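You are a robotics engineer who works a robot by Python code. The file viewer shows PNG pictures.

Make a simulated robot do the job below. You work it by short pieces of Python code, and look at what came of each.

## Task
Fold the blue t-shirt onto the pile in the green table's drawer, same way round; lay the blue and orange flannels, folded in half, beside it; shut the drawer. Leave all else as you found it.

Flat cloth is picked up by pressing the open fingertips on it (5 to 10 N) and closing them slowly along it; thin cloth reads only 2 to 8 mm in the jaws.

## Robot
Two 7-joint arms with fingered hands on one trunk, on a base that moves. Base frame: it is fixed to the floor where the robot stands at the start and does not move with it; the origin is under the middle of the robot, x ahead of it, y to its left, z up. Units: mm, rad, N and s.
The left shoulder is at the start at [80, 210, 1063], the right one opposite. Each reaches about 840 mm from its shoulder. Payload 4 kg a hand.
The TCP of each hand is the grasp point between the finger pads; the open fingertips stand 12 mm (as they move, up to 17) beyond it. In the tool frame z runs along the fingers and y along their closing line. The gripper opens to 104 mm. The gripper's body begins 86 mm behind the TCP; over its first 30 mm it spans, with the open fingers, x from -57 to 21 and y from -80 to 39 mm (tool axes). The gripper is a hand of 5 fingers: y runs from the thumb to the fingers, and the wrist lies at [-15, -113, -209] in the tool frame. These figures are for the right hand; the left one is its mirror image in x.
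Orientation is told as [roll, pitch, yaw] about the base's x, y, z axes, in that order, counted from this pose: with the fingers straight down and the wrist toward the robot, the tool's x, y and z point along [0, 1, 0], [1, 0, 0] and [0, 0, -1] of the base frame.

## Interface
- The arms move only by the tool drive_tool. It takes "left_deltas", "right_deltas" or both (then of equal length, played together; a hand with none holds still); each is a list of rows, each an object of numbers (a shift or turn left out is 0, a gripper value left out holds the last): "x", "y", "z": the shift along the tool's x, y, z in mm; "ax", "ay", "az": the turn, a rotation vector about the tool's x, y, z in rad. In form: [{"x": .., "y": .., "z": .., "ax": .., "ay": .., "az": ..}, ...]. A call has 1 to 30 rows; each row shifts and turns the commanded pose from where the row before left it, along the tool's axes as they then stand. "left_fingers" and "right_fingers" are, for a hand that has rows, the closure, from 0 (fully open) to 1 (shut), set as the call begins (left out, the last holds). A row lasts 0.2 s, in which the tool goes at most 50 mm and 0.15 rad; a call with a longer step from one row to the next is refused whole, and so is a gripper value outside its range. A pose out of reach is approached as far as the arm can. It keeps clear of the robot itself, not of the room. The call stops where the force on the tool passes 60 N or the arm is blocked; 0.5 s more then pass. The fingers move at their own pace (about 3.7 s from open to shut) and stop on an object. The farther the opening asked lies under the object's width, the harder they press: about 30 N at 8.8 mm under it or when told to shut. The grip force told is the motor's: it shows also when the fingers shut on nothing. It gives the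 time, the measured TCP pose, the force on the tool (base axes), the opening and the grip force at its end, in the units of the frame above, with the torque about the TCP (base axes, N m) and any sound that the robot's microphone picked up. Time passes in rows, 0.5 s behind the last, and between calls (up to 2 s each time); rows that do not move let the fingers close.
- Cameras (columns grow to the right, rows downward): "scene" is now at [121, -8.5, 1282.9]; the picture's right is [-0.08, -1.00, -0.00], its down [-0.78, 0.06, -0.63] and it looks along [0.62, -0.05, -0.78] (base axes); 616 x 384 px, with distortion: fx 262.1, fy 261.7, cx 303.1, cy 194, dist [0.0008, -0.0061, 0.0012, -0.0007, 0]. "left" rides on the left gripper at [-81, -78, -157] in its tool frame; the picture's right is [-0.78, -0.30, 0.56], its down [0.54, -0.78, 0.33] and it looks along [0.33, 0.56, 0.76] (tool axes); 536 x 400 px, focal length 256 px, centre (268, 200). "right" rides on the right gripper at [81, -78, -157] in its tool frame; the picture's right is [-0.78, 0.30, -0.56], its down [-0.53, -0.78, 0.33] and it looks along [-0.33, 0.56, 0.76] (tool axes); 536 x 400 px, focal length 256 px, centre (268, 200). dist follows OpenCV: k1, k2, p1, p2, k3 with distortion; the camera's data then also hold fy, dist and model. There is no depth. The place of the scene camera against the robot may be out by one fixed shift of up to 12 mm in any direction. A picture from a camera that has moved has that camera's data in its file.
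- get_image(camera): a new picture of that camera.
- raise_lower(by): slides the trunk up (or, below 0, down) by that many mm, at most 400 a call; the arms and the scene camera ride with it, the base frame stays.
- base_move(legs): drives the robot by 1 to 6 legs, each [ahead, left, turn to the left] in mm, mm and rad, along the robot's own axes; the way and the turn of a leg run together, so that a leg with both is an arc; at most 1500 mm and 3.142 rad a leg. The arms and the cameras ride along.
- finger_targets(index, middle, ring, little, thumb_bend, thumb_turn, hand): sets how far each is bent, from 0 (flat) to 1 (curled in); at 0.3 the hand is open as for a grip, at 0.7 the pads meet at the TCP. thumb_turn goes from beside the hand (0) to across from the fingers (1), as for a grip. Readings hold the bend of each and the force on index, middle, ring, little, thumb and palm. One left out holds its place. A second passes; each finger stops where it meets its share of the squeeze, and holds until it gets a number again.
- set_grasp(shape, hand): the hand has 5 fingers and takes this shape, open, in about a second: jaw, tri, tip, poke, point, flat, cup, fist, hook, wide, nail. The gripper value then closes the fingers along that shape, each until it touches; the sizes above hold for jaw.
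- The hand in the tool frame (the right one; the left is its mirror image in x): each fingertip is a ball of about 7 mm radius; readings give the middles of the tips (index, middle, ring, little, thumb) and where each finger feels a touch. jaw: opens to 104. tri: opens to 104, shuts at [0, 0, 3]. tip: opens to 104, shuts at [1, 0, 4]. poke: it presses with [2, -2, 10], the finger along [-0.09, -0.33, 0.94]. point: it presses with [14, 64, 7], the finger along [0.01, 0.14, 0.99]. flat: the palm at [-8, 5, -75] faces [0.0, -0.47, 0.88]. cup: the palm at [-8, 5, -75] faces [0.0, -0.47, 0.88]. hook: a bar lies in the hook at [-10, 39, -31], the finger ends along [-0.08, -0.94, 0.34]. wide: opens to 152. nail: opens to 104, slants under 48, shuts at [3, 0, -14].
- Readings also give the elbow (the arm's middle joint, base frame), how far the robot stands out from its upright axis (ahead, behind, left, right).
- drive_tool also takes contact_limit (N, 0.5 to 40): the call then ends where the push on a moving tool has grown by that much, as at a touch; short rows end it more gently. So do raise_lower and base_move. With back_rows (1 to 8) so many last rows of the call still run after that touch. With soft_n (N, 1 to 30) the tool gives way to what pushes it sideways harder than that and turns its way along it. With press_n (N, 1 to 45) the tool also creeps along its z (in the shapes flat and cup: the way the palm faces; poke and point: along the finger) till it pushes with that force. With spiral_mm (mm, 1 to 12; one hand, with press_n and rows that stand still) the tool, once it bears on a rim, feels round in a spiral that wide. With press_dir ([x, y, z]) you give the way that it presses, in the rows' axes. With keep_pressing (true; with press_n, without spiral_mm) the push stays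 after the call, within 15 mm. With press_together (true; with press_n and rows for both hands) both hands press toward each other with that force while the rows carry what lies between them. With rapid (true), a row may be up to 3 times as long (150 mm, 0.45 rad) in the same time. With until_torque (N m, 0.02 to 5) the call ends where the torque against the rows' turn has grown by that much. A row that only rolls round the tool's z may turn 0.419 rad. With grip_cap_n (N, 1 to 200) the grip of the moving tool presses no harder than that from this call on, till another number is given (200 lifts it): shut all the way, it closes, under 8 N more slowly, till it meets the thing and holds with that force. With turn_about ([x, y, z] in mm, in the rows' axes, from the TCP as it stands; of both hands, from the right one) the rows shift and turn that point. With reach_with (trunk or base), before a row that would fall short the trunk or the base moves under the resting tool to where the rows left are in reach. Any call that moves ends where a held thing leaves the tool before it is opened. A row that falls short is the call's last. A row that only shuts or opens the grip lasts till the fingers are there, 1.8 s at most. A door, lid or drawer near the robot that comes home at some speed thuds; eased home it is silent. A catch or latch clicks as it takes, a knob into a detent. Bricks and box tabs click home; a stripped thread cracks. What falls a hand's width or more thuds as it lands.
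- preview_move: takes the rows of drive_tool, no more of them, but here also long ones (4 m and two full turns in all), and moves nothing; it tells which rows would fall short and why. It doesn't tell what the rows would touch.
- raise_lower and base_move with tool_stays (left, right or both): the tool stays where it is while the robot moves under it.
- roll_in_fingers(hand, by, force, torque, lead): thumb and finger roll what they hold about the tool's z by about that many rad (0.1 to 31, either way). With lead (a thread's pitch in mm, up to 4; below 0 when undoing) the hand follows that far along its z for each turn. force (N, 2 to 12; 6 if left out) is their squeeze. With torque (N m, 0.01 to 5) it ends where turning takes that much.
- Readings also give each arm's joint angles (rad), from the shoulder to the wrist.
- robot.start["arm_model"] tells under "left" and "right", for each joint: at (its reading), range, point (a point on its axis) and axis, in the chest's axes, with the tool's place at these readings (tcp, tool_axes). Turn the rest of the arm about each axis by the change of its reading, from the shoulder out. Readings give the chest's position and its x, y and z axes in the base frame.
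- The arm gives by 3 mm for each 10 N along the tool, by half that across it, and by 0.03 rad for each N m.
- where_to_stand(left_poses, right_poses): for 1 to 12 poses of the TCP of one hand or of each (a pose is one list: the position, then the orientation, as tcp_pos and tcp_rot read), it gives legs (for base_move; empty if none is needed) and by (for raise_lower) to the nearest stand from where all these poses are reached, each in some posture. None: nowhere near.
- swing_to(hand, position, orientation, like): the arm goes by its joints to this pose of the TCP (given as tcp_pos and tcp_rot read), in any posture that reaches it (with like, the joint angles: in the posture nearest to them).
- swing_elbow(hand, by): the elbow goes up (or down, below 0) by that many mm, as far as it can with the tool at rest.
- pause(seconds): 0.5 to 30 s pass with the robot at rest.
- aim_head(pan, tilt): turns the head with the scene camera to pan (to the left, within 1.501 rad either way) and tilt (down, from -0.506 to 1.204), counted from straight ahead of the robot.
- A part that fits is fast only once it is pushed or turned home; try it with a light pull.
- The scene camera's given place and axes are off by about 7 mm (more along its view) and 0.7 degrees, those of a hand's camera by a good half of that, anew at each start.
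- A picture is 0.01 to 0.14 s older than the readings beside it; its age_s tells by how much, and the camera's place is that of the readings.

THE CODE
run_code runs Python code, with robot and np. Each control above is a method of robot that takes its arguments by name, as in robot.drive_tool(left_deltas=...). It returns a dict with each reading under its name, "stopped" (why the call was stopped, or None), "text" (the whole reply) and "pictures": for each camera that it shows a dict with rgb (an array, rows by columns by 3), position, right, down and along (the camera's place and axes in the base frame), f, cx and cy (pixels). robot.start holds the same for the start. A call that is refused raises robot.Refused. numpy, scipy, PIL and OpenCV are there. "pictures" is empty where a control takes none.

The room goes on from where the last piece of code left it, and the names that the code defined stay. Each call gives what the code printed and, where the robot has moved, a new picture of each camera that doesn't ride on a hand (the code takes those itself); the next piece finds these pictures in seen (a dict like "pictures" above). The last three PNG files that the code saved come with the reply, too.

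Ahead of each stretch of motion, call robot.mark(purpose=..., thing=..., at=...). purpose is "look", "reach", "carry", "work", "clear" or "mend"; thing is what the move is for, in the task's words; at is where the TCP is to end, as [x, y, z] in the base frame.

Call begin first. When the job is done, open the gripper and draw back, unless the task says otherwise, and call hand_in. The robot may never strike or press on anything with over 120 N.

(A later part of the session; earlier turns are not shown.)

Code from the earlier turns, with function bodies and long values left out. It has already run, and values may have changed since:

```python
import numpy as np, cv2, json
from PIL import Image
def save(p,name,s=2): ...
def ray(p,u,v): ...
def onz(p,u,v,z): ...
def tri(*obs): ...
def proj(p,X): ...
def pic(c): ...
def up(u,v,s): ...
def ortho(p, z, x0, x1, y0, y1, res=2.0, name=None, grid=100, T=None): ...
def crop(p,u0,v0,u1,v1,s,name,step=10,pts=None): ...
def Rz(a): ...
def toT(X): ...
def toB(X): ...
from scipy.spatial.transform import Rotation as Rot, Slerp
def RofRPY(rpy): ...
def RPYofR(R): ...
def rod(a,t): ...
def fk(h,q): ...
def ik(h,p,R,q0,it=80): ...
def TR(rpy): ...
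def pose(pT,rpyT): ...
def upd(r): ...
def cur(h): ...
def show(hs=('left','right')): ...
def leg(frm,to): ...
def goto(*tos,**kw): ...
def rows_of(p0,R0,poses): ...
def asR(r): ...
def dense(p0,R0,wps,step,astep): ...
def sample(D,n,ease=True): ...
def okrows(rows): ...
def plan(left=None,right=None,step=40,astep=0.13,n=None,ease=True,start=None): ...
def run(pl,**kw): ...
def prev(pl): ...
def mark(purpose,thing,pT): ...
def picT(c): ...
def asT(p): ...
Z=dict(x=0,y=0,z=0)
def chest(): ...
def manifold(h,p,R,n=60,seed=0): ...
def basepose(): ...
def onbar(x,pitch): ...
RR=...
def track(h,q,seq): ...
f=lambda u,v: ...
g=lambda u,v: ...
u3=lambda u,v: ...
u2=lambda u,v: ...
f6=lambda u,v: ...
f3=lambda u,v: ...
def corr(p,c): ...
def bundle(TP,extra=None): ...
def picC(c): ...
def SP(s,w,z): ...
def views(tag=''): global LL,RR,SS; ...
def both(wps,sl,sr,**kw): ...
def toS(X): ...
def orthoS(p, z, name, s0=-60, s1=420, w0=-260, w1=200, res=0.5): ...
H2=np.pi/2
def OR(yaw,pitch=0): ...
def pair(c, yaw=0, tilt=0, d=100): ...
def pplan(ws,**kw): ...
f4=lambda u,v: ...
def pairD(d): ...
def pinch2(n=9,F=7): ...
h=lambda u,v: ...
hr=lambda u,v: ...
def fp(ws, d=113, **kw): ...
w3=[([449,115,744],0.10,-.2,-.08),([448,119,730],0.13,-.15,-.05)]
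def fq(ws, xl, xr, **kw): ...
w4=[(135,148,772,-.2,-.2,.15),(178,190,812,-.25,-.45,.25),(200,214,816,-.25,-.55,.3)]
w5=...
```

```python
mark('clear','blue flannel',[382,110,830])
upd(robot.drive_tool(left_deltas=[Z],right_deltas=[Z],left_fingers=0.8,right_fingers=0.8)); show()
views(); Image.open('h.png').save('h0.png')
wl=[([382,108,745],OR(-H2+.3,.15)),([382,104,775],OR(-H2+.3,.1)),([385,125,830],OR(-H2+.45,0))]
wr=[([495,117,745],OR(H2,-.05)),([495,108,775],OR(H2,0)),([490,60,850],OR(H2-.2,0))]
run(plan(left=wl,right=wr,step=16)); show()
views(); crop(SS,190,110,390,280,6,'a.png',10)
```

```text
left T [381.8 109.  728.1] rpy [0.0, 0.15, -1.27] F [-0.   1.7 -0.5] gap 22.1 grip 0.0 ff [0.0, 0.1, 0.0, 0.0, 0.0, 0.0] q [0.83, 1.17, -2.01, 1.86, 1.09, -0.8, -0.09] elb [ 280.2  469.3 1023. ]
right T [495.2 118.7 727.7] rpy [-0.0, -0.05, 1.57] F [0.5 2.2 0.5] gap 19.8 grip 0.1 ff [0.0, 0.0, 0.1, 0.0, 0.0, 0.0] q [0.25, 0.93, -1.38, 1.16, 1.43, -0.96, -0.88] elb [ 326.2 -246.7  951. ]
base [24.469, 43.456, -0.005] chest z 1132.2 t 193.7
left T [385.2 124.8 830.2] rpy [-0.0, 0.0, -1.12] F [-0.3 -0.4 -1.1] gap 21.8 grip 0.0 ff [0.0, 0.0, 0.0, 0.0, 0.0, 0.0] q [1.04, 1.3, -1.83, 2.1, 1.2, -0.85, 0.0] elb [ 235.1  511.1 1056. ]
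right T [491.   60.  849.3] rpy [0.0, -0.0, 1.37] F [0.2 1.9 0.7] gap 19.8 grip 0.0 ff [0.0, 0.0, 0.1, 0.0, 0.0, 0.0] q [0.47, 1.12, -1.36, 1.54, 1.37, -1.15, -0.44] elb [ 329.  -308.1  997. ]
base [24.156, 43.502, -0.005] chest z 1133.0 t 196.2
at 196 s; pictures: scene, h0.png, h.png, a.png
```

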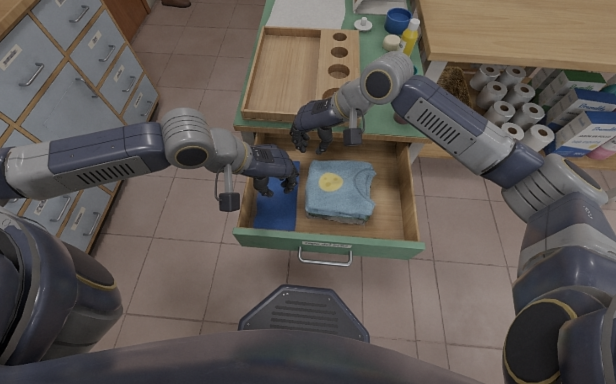

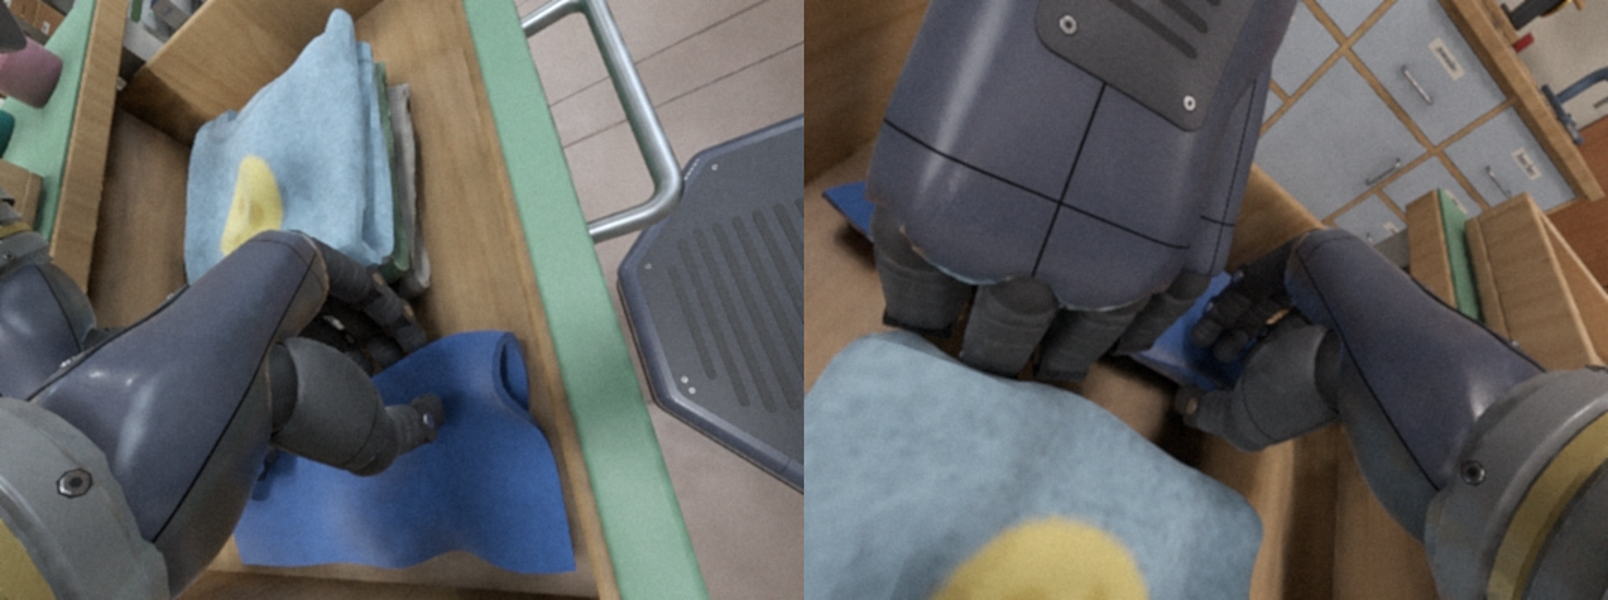

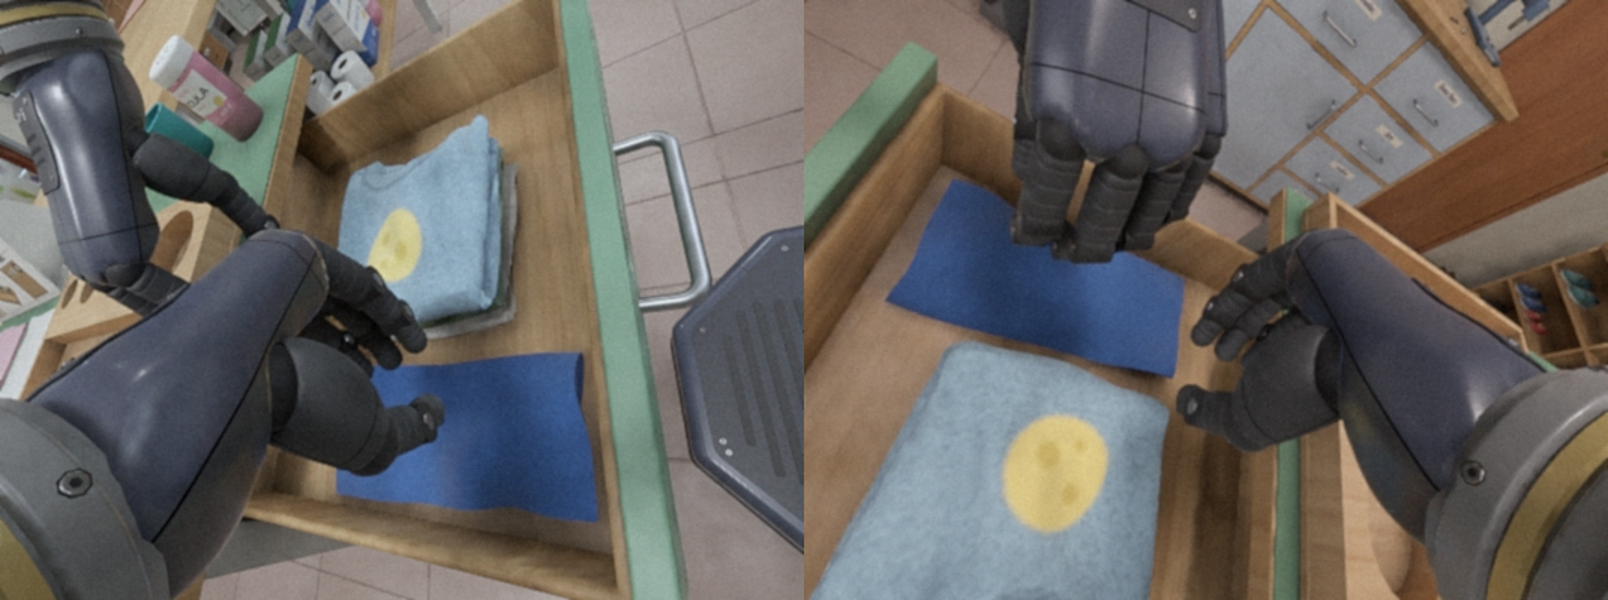

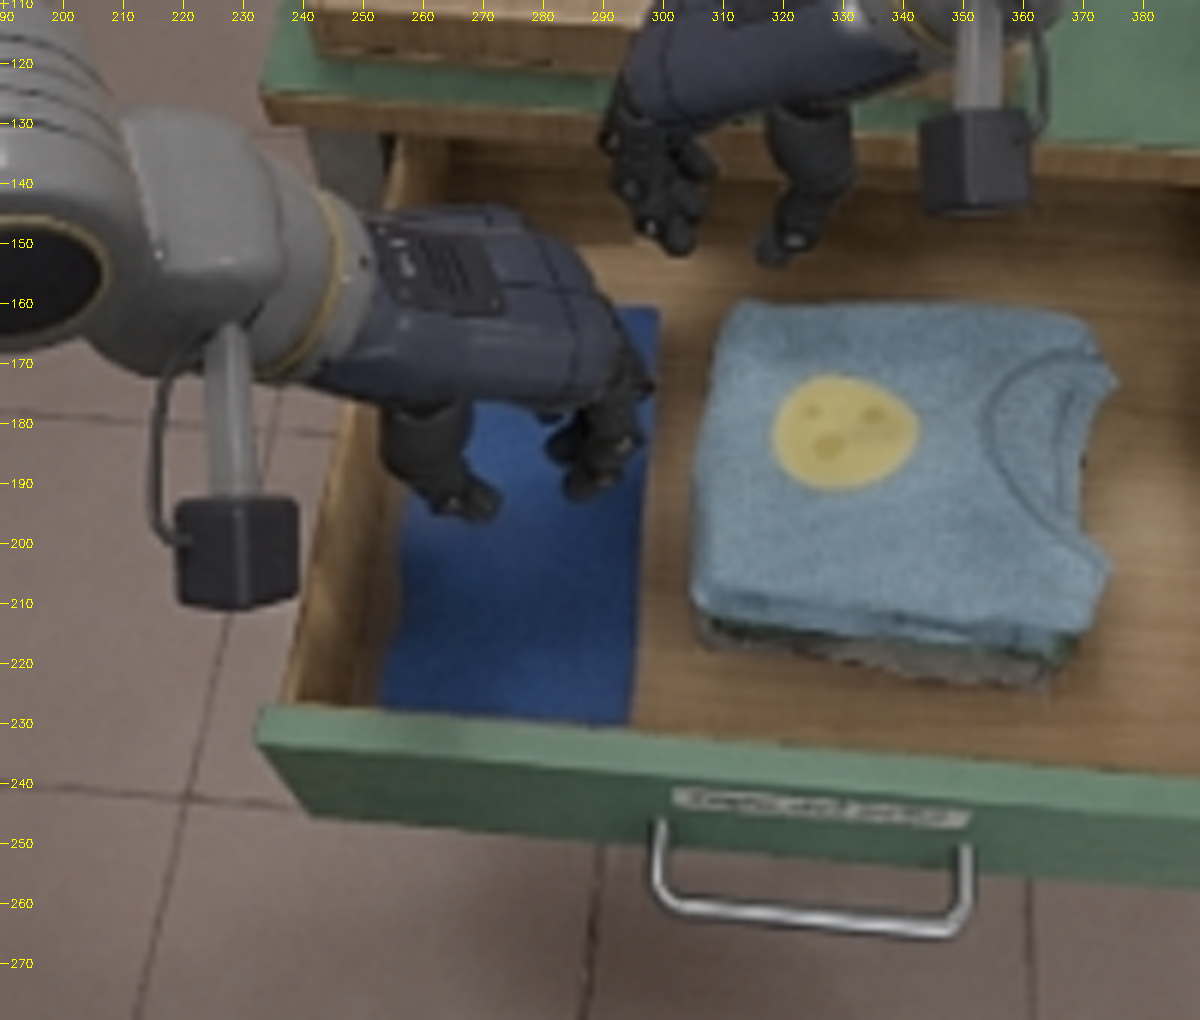

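```python
def enh(im,g=0.6): return (255*(im/255.)**g).astype(np.uint8)
def cropE(p,*a,**k):
    q=dict(p,rgb=enh(p['rgb'])); return crop(q,*a,**k)
def avg(c,n=4):
    ps=[picC(c) for _ in range(n)]; return dict(ps[0],rgb=np.mean([p['rgb'] for p in ps],0).astype(np.uint8))
La=avg('left');Ra=avg('right')
cropE(La,210,215,420,370,6,'a.png',20);cropE(Ra,40,100,270,270,5,'b.png',20)
Image.fromarray(enh(np.hstack([ortho(q,703,310,620,30,240,0.4,None,50) for q in (SS,La,Ra)]))).save('c.png')
```

```text
at 196 s; pictures: a.png, b.png, c.png
```

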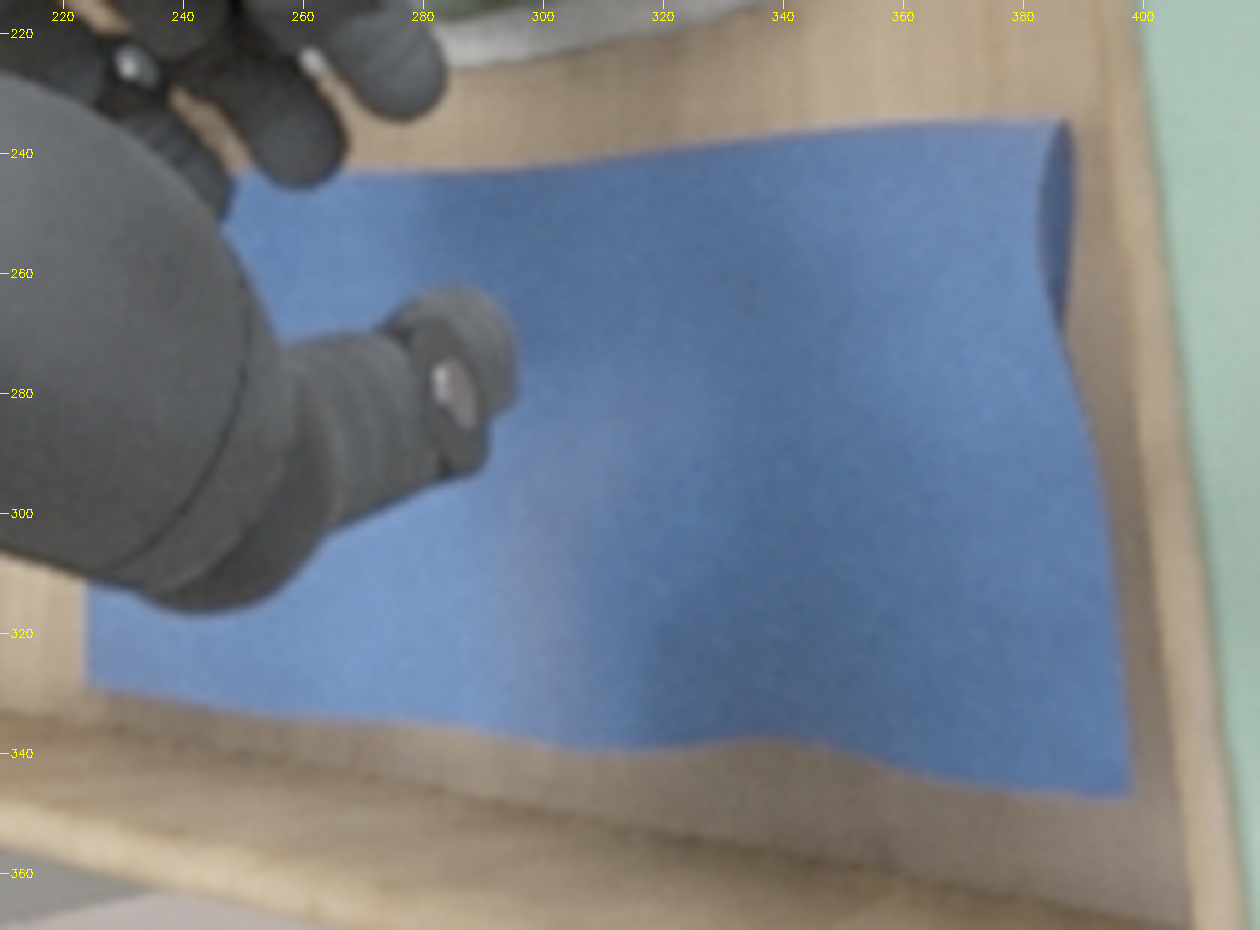

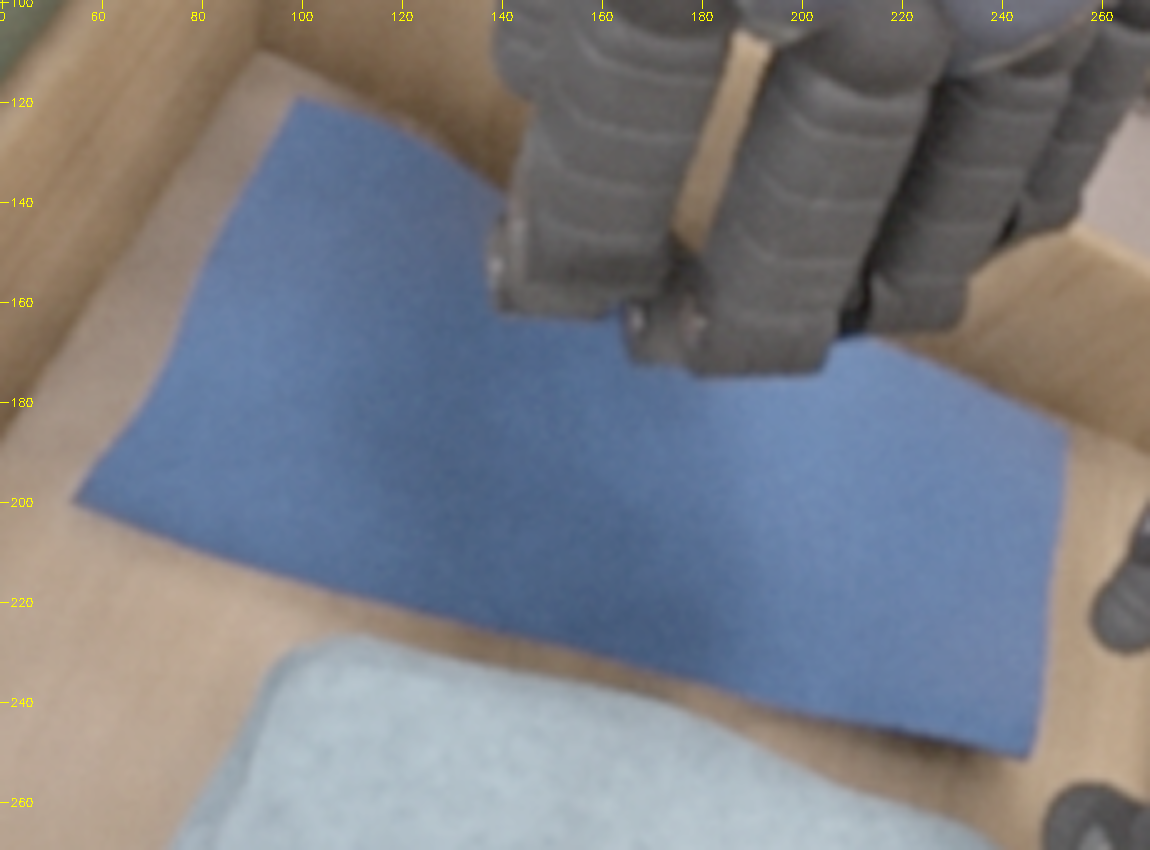

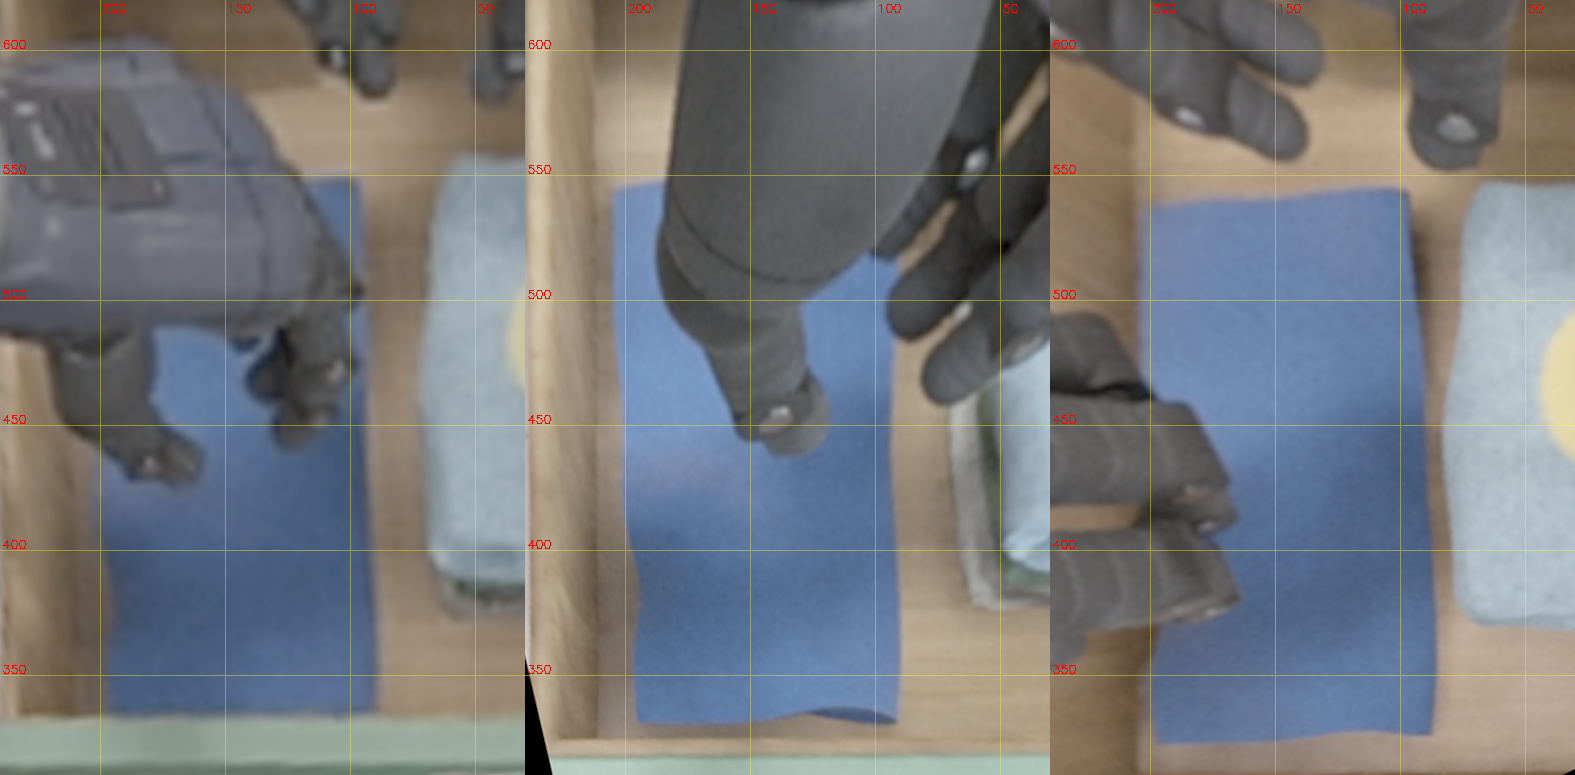

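```python
mark('reach','orange flannel',[1322,-962,876])
wl=[([395,220,915],OR(-1.0)),([404,410,965],OR(-0.9))]
wr=[([475,-30,915],OR(0.8)),([445,-165,965],OR(0.06))]
pl=plan(left=wl,right=wr,step=40); prev(pl)
run(pl,left_fingers=0.58,right_fingers=0.58)
S11=picC('scene')
upd(robot.aim_head(pan=0.0,tilt=0.92))
upd(robot.raise_lower(by=60))
goto((25,-520,0),(220,-795,0),(574,-795,0)); show()
views(); ortho(SS,863,820,1560,-1300,-400,0.9,'b.png',50); crop(S11,200,110,440,280,5,'a.png',10);
```

```text
11 rows: every row is in reach
left fingertips at the last pose, as now bent (base frame): [[472.0, 315.0, 961.0], [487.0, 324.0, 961.0], [502.0, 331.0, 965.0], [516.0, 336.0, 977.0], [460.0, 349.0, 962.0]]
right fingertips at the last pose, as now bent (base frame): [[427.0, -237.0, 961.0], [426.0, -254.0, 961.0], [424.0, -271.0, 965.0], [424.0, -286.0, 977.0], [391.0, -239.0, 962.0]]
left T [ 953.7 -438.8 1026.3] rpy [0.0, -0.0, -0.91] F [ 1.   0.3 -0.7] gap 43.2 grip 0.0 ff [0.0, 0.0, 0.0, 0.1, 0.1, 0.1] q [1.68, 1.51, -1.36, 1.76, 2.02, -1.35, -0.83] elb [ 603.7 -298.9 1169. ]
right T [  991.8 -1014.5  1027. ] rpy [-0.0, -0.0, 0.06] F [-0.4  1.6  1. ] gap 42.6 grip 0.2 ff [0.0, 0.0, 0.1, 0.1, 0.0, 0.1] q [1.08, 1.26, -1.18, 2.21, 1.0, -1.66, 0.83] elb [  763.9 -1273.9  1093. ]
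base [572.044, -803.045, -0.011] chest z 1192.5 t 208.5
at 208 s; pictures: scene, h.png, b.png, a.png
```

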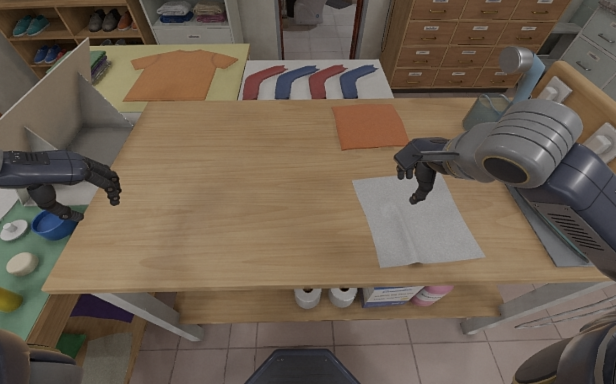

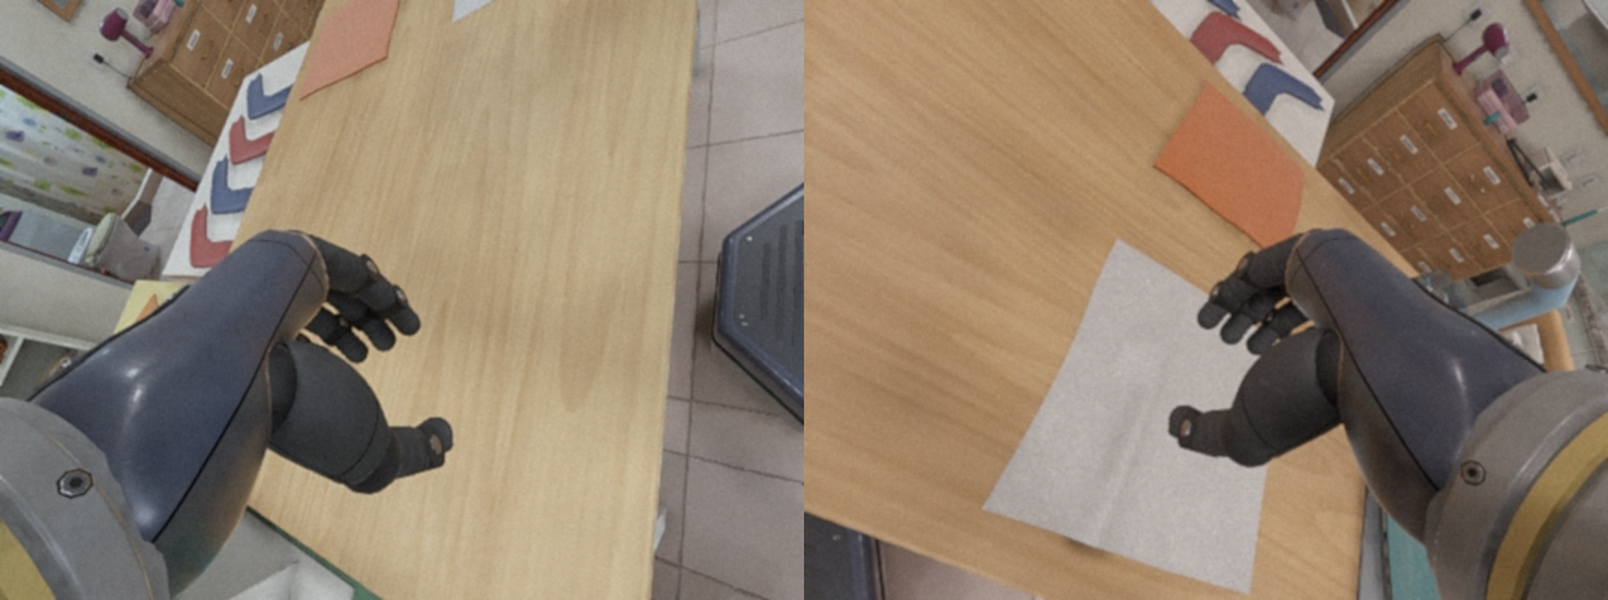

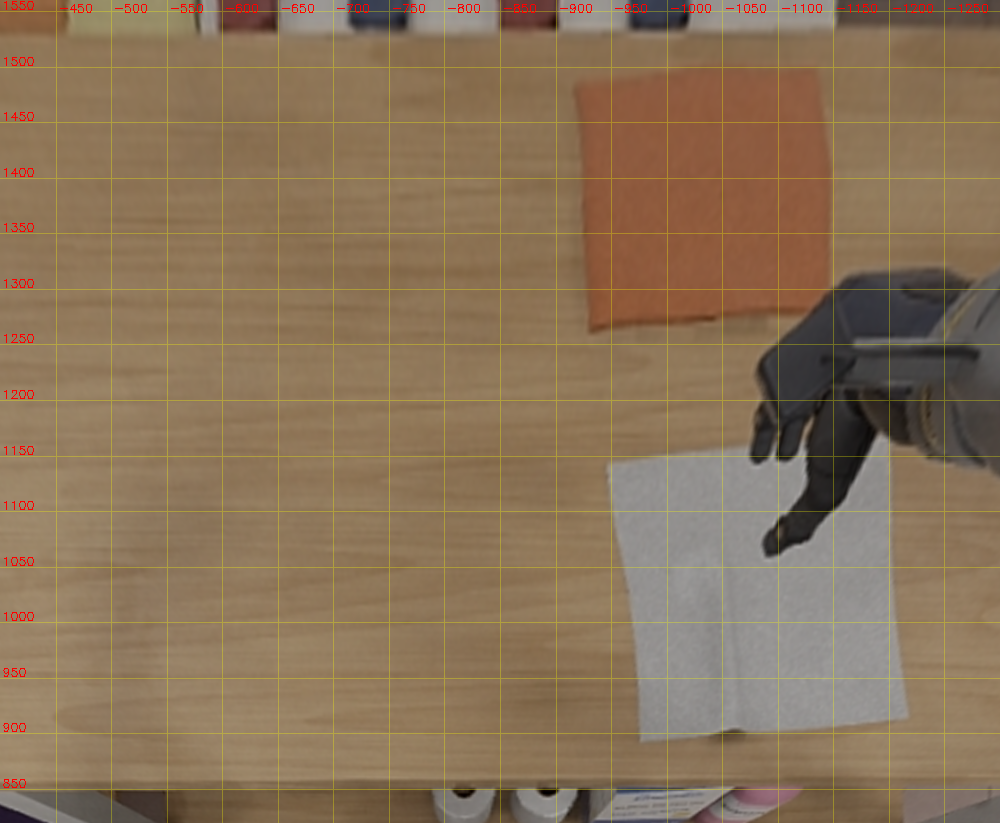

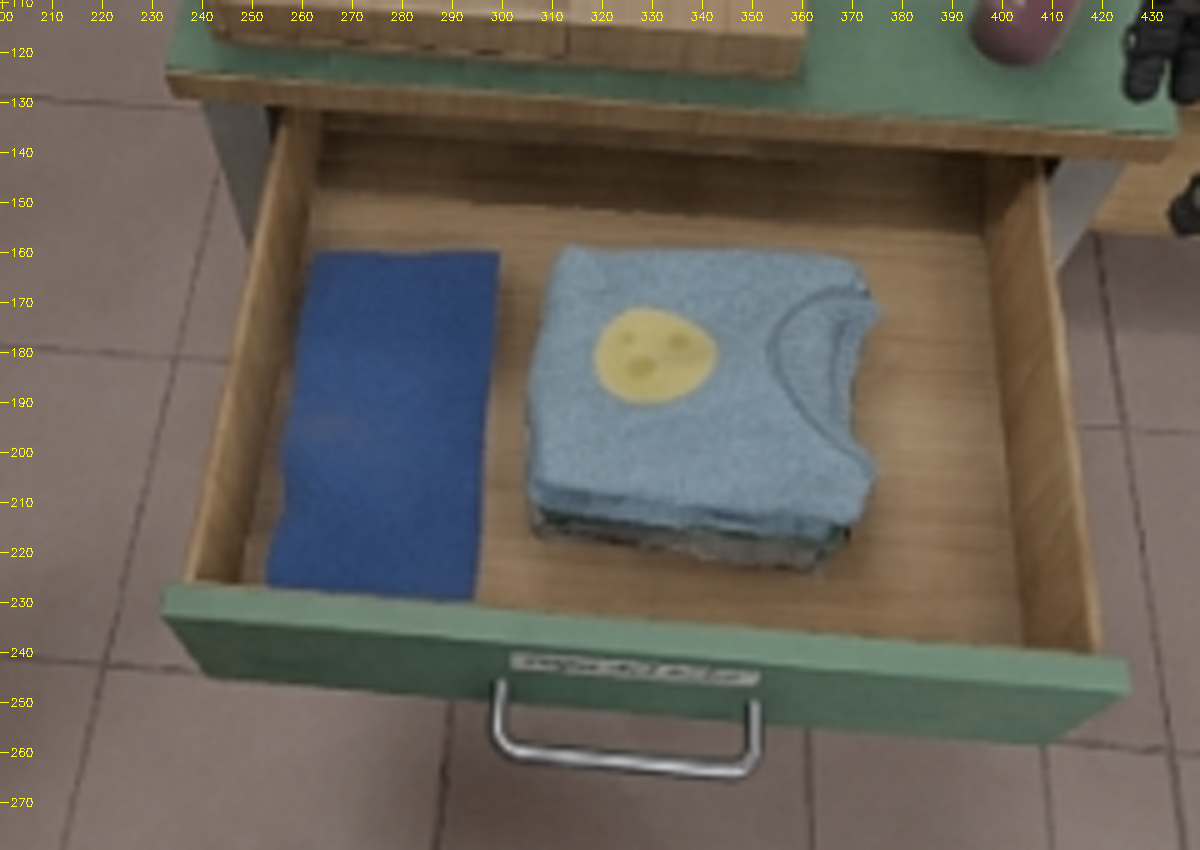

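```python
pl=plan(right=[([1245,-968,950],OR(0.06)),([1326,-953,892],OR(0.06))],step=38); prev(pl)
run(pl)
rows=[dict(z=7),dict(z=3)]+[Z]*3
upd(robot.drive_tool(right_deltas=rows,press_n=5)); show(['right'])
p,R=cur('right')
pl=plan(right=[(p+[-30,110,0],None),(p+[-75,225,0],None)],step=20); prev(pl)
views()
```

```text
11 rows: every row is in reach
right fingertips at the last pose, as now bent (base frame): [[1170.0, -1169.0, 886.0], [1168.0, -1185.0, 886.0], [1167.0, -1202.0, 890.0], [1166.0, -1217.0, 902.0], [1111.0, -1168.0, 887.0]]
right T [1328.7 -952.9  875.6] rpy [-0.0, -0.0, 0.06] F [-0.   1.7  3.2] gap 43.0 grip 0.1 ff [0.0, 0.0, 0.0, 0.0, 0.0, 0.0] q [0.14, 1.29, -1.18, 0.47, 0.92, -0.86, 0.3] elb [  929.6 -1074.8  1101. ]
base [574.864, -802.34, -0.011] chest z 1191.7 t 212.7
13 rows: every row is in reach
right fingertips at the last pose, as now bent (base frame): [[1136.0, -934.0, 871.0], [1134.0, -951.0, 871.0], [1133.0, -968.0, 875.0], [1132.0, -983.0, 887.0], [1076.0, -933.0, 872.0]]
at 213 s; pictures: scene, h.png
```

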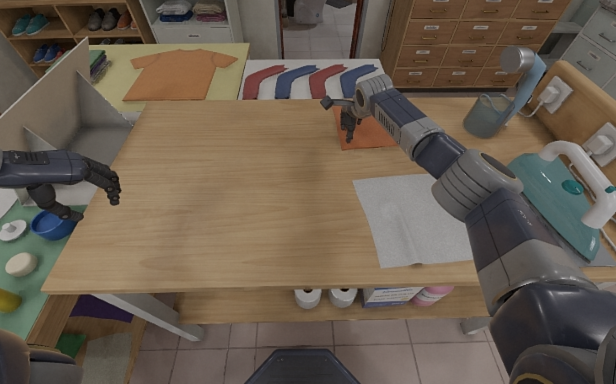

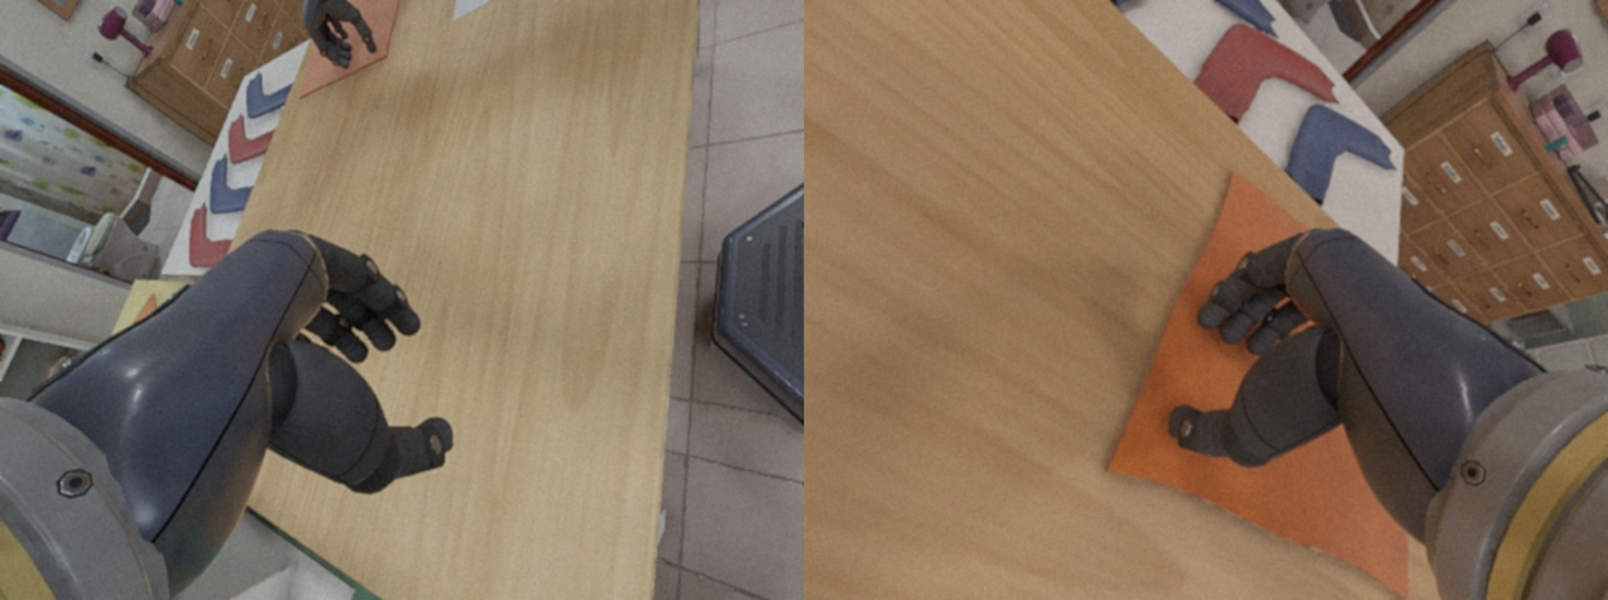

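```python
mark('carry','orange flannel',[975,-625,875])
pl=plan(right=[(p+[-25,110,0],None),(p+[-62,225,0],None)],step=20)
run(pl,press_n=5); show(['right'])
views(); ortho(SS,863,820,1560,-1300,-400,0.9,'b.png',50);
```

```text
right T [1266.9 -729.1  875.1] rpy [-0.01, -0.0, 0.06] F [0.5 0.1 4.5] gap 43.5 grip 0.0 ff [0.0, 0.0, 0.0, 0.0, 0.0, 0.0] q [-0.29, 1.3, -1.19, 0.44, 0.67, -0.98, 0.78] elb [ 930.6 -954.8 1104. ]
base [574.58, -801.883, -0.011] chest z 1191.6 t 215.8
at 216 s; pictures: scene, h.png, b.png
```

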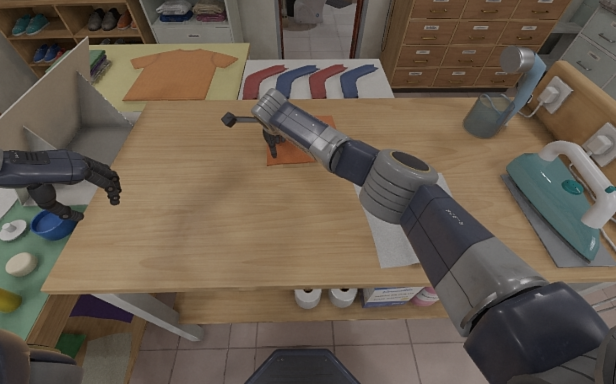

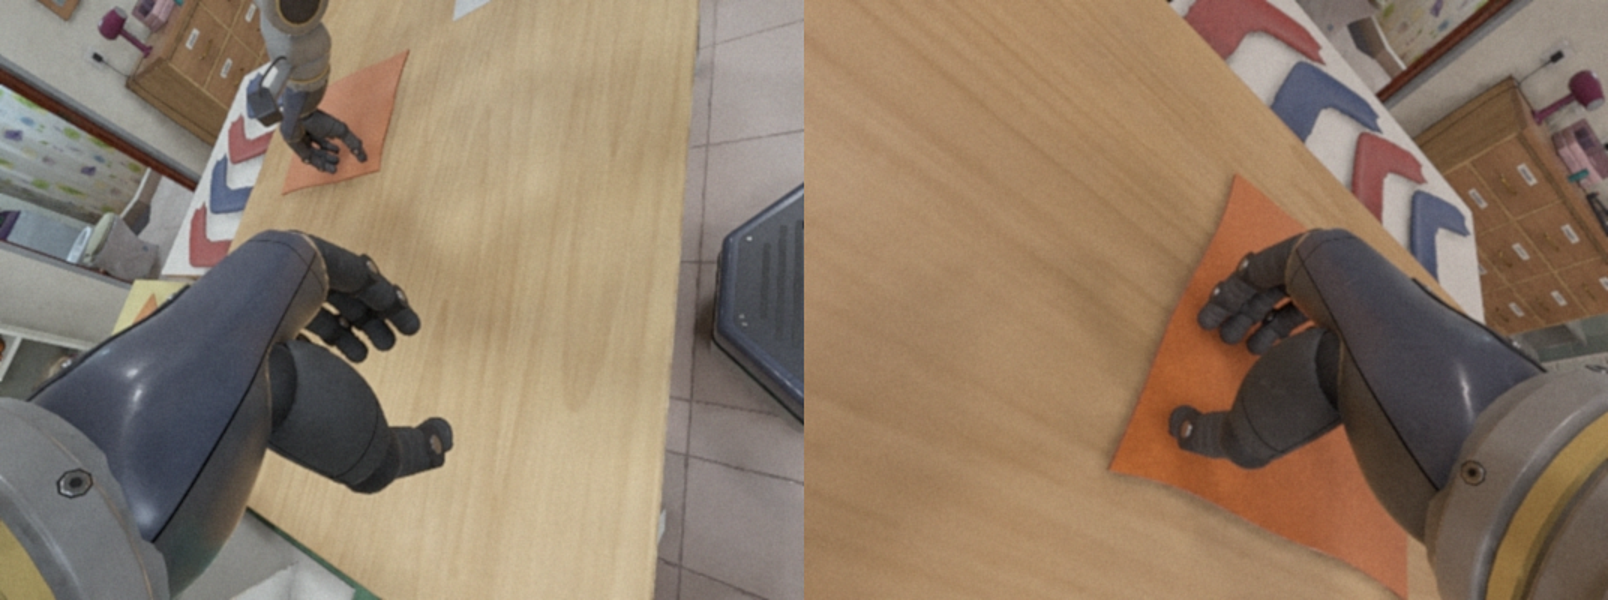

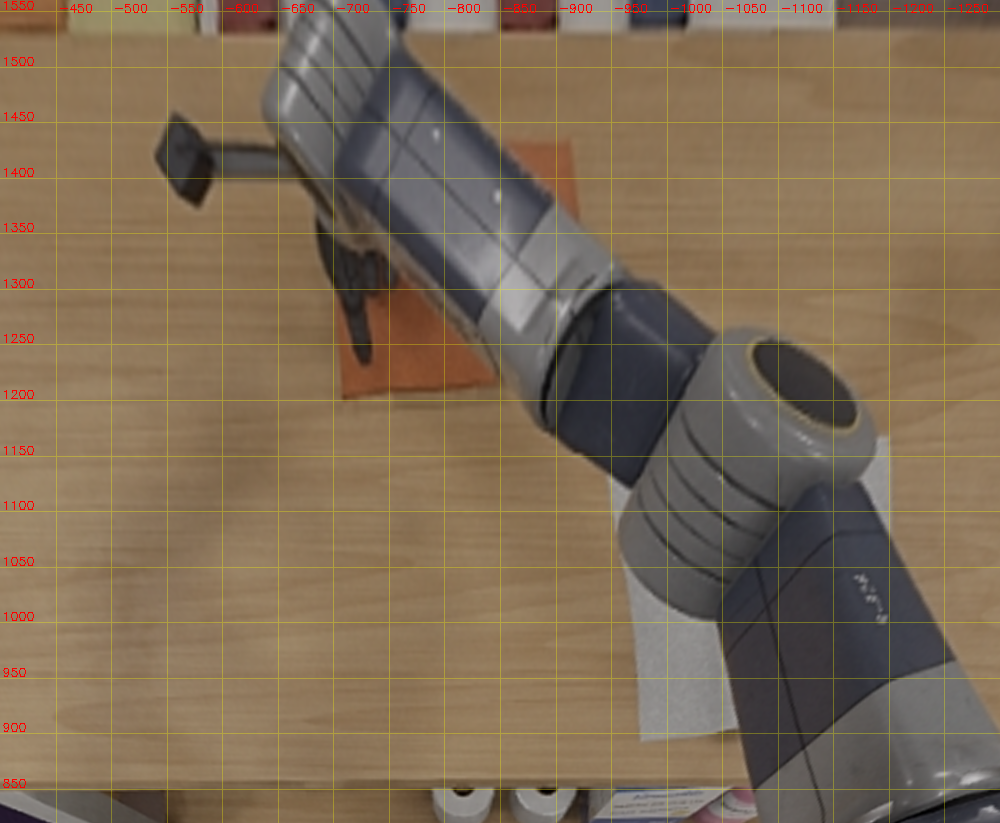

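```python
p,R=cur('right')
pl=plan(right=[([1190,-685,p[2]],None),([972,-618,p[2]],None)],step=22); prev(pl)
run(pl,press_n=5); show(['right'])
p,R=cur('right')
cen=np.array([p[0]+53,p[1]-79,0.]);yw=0.06
a=pair(cen+[0,0,925],yw,0,124)
mark('reach','orange flannel',a[1][0]-[0,0,50])
wr=[(p+[0,0,25],R),([1050,-680,935],OR(0.8)),a[1]]
wl=[([950,-455,1015],OR(-1.0)),([945,-560,965],OR(-1.35)),a[0]]
pl=plan(left=wl,right=wr,step=30,astep=.13); prev(pl)
# clearance between the hands along the plan
def hpts(h,p,R):
    m=1 if h=='right' else -1
    return np.array([p+R@np.array([m*x,y,z]) for x,y,z in [(0,-30,0),(0,30,0),(-40,35,-15),(-17,25,-60),(-17,-10,-100),(0,-55,-55),(-15,-60,-150),(-15,-113,-209),(81,-78,-157)]])
def clearance(pl):
    S={h:cur(h) for h in('left','right')};out=[]
    for rl,rr in zip(pl['left_deltas'],pl['right_deltas']):
        for h_,r in(('left',rl),('right',rr)):
            p,R=S[h_];S[h_]=(p+R@[r['x'],r['y'],r['z']],R@Rot.from_rotvec([r['ax'],r['ay'],r['az']]).as_matrix())
        A=hpts('left',*S['left']);B=hpts('right',*S['right']);out.append(int(np.linalg.norm(A[:,None]-B[None],axis=2).min()))
    return out
print(clearance(pl))
```

```text
16 rows: every row is in reach
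right fingertips at the last pose, as now bent (base frame): [[877.0, -776.0, 871.0], [875.0, -793.0, 871.0], [874.0, -810.0, 875.0], [873.0, -825.0, 887.0], [818.0, -775.0, 872.0]]
right T [ 971.9 -617.4  875.4] rpy [0.0, 0.0, 0.06] F [1.3 1.2 4.9] gap 43.4 grip 0.1 ff [0.1, 0.0, 0.0, 0.0, 0.1, 0.0] q [-0.4, 1.03, -1.27, 1.37, 0.32, -1.68, 1.49] elb [ 891.5 -935.3 1032. ]
base [574.296, -801.425, -0.011] chest z 1191.6 t 219.5
14 rows: every row is in reach
left fingertips at the last pose, as now bent (base frame): [[816.0, -886.0, 921.0], [833.0, -888.0, 921.0], [850.0, -891.0, 925.0], [865.0, -894.0, 937.0], [829.0, -828.0, 922.0]]
right fingertips at the last pose, as now bent (base frame): [[945.0, -843.0, 919.0], [962.0, -845.0, 919.0], [979.0, -846.0, 923.0], [994.0, -846.0, 935.0], [944.0, -902.0, 920.0]]
[110, 114, 114, 113, 115, 118, 111, 101, 95, 91, 85, 83, 83, 85]
at 219 s; pictures: scene
```

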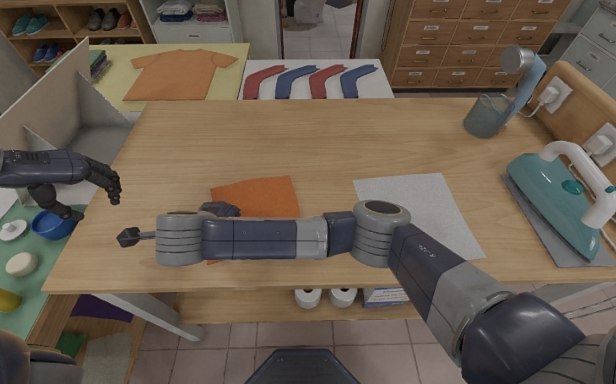

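```python
run(pl); show()
views()
ims=[ortho(q,863,880,1180,-850,-550,0.5,None,50) for q in (SS,LL,RR)]; Image.fromarray(np.hstack(ims)).save('b.png')
```

```text
left T [ 963.6 -699.9  924.8] rpy [0.0, 0.0, -1.51] F [ 0.4 -0.  -0.6] gap 43.2 grip 0.0 ff [0.0, 0.0, 0.1, 0.1, 0.1, 0.1] q [1.0, 1.32, -1.62, 1.89, 1.72, -1.09, -0.7] elb [ 796.8 -339.7 1120. ]
right T [1085.8 -693.4  922.6] rpy [0.01, 0.01, 1.63] F [-1.5  1.2  1.4] gap 43.5 grip 0.0 ff [0.1, 0.0, 0.0, 0.1, 0.0, 0.0] q [0.01, 1.2, -1.11, 1.02, 1.46, -1.28, -0.81] elb [  925.2 -1039.1  1075. ]
base [575.606, -802.513, -0.011] chest z 1193.4 t 223.3
at 223 s; pictures: scene, h.png, b.png
```

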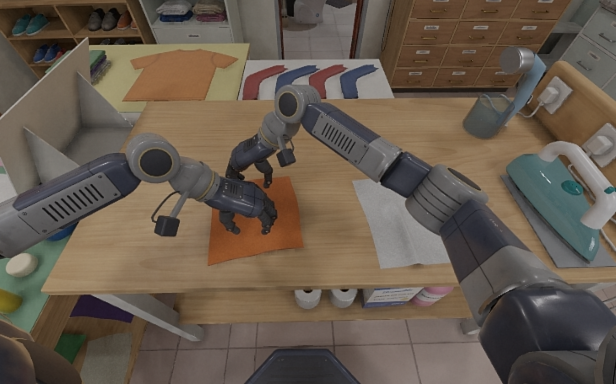

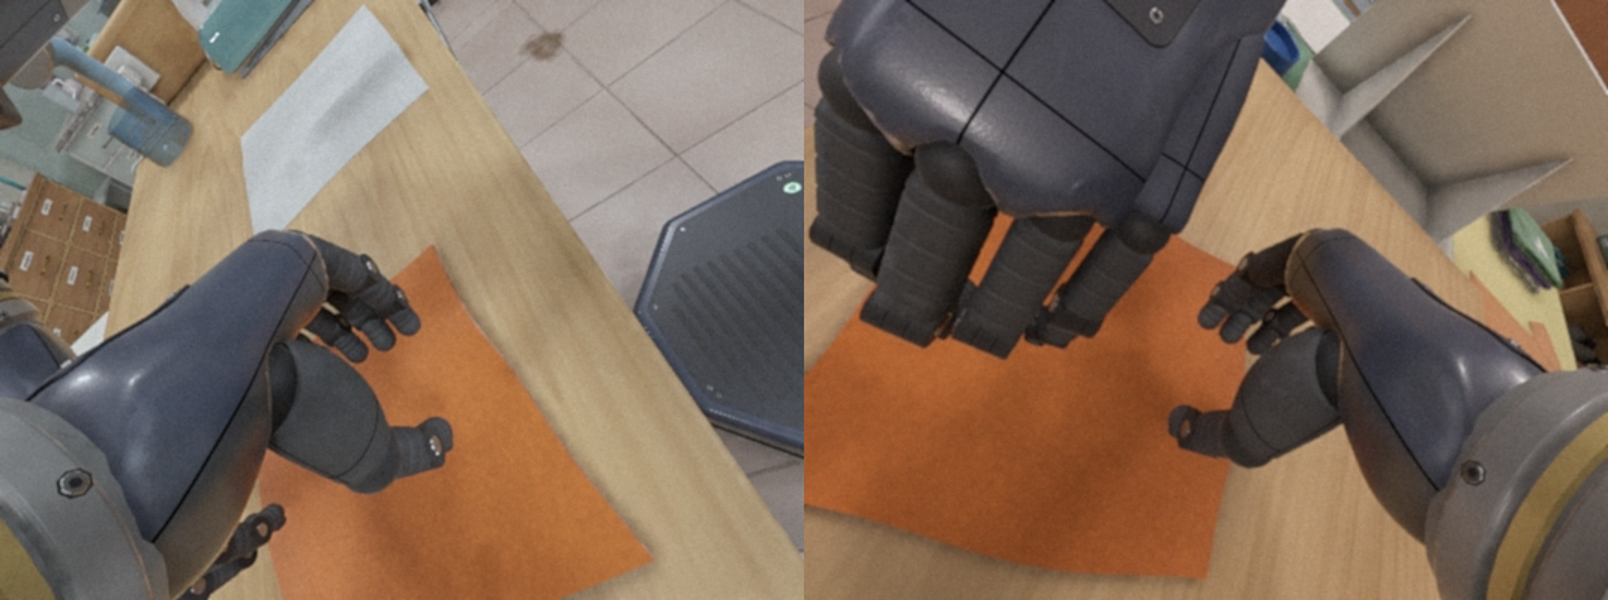

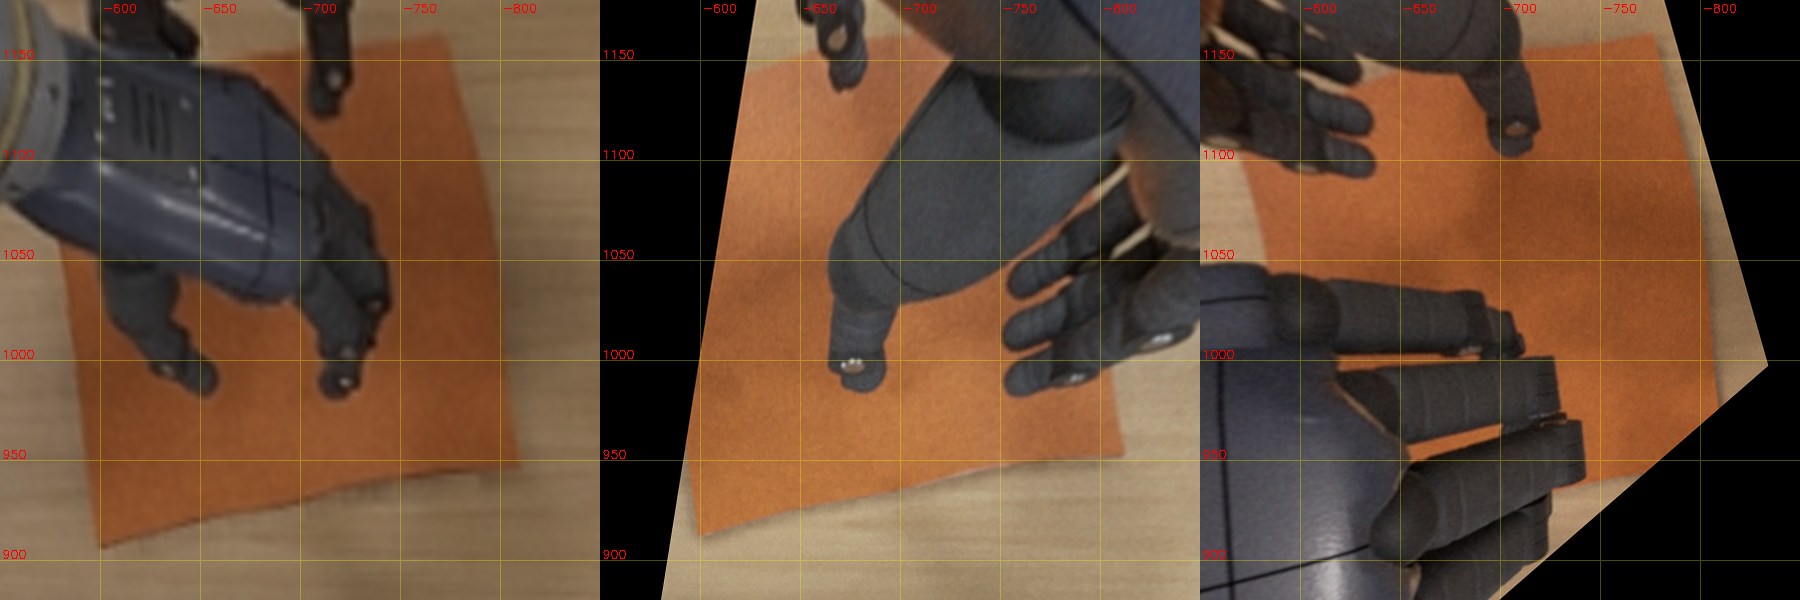

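```python
fplan=pairD(120)
cen=np.array([1033,-689,0.]);yw=0.155
run(fplan([(cen+[0,0,888],yw,0)],step=16))
pinch2()
views(); Image.open('h.png').save('h0.png')
```

```text
left T [ 973.2 -699.1  874.5] rpy [0.01, -0.01, -1.42] F [ 1.2 -0.1  7.1] gap 42.9 grip 0.0 ff [0.0, 0.0, 0.0, 0.1, 0.1, 0.1] q [1.02, 1.24, -1.74, 1.84, 1.59, -0.96, -0.69] elb [ 788.3 -343.3 1096. ]
right T [1092.2 -679.1  874.9] rpy [-0.01, -0.0, 1.73] F [-1.3  0.9  8.8] gap 43.5 grip 0.1 ff [0.0, 0.1, 0.1, 0.0, 0.0, 0.1] q [-0.08, 1.15, -1.09, 0.83, 1.48, -1.24, -1.03] elb [  920.5 -1012.5  1062. ]
base [573.915, -802.712, -0.011] chest z 1191.7 t 226.9
left T [ 974.3 -699.3  876.4] rpy [0.0, -0.0, -1.42] F [1.6 0.7 8.1] gap 0.0 grip 30.0 ff [0.1, 0.1, 0.0, 0.0, 0.0, 0.0] q [1.02, 1.24, -1.73, 1.84, 1.6, -0.97, -0.68] elb [ 790.4 -343.9 1097. ]
right T [1092.2 -678.7  877.4] rpy [-0.0, -0.0, 1.73] F [-0.4  2.8  6.8] gap 0.0 grip 29.9 ff [0.1, 0.1, 0.0, 0.0, 0.1, 0.0] q [-0.08, 1.16, -1.08, 0.83, 1.48, -1.24, -1.03] elb [  920.5 -1012.5  1062. ]
base [574.094, -802.579, -0.011] chest z 1191.7 t 231.2
[[-5.5, 4.2, 4.2], [11.6, 2.6, 4.7], [28.0, 1.5, 1.0], [42.8, 2.8, -12.2], [-0.2, -13.5, 3.4]] [[6.3, 4.5, 5.1], [-11.3, 0.0, 3.9], [-28.0, 0.5, 0.7], [-42.3, 1.7, -12.1], [1.0, -11.4, 2.2]]
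at 231 s; pictures: scene, h.png, h0.png
```

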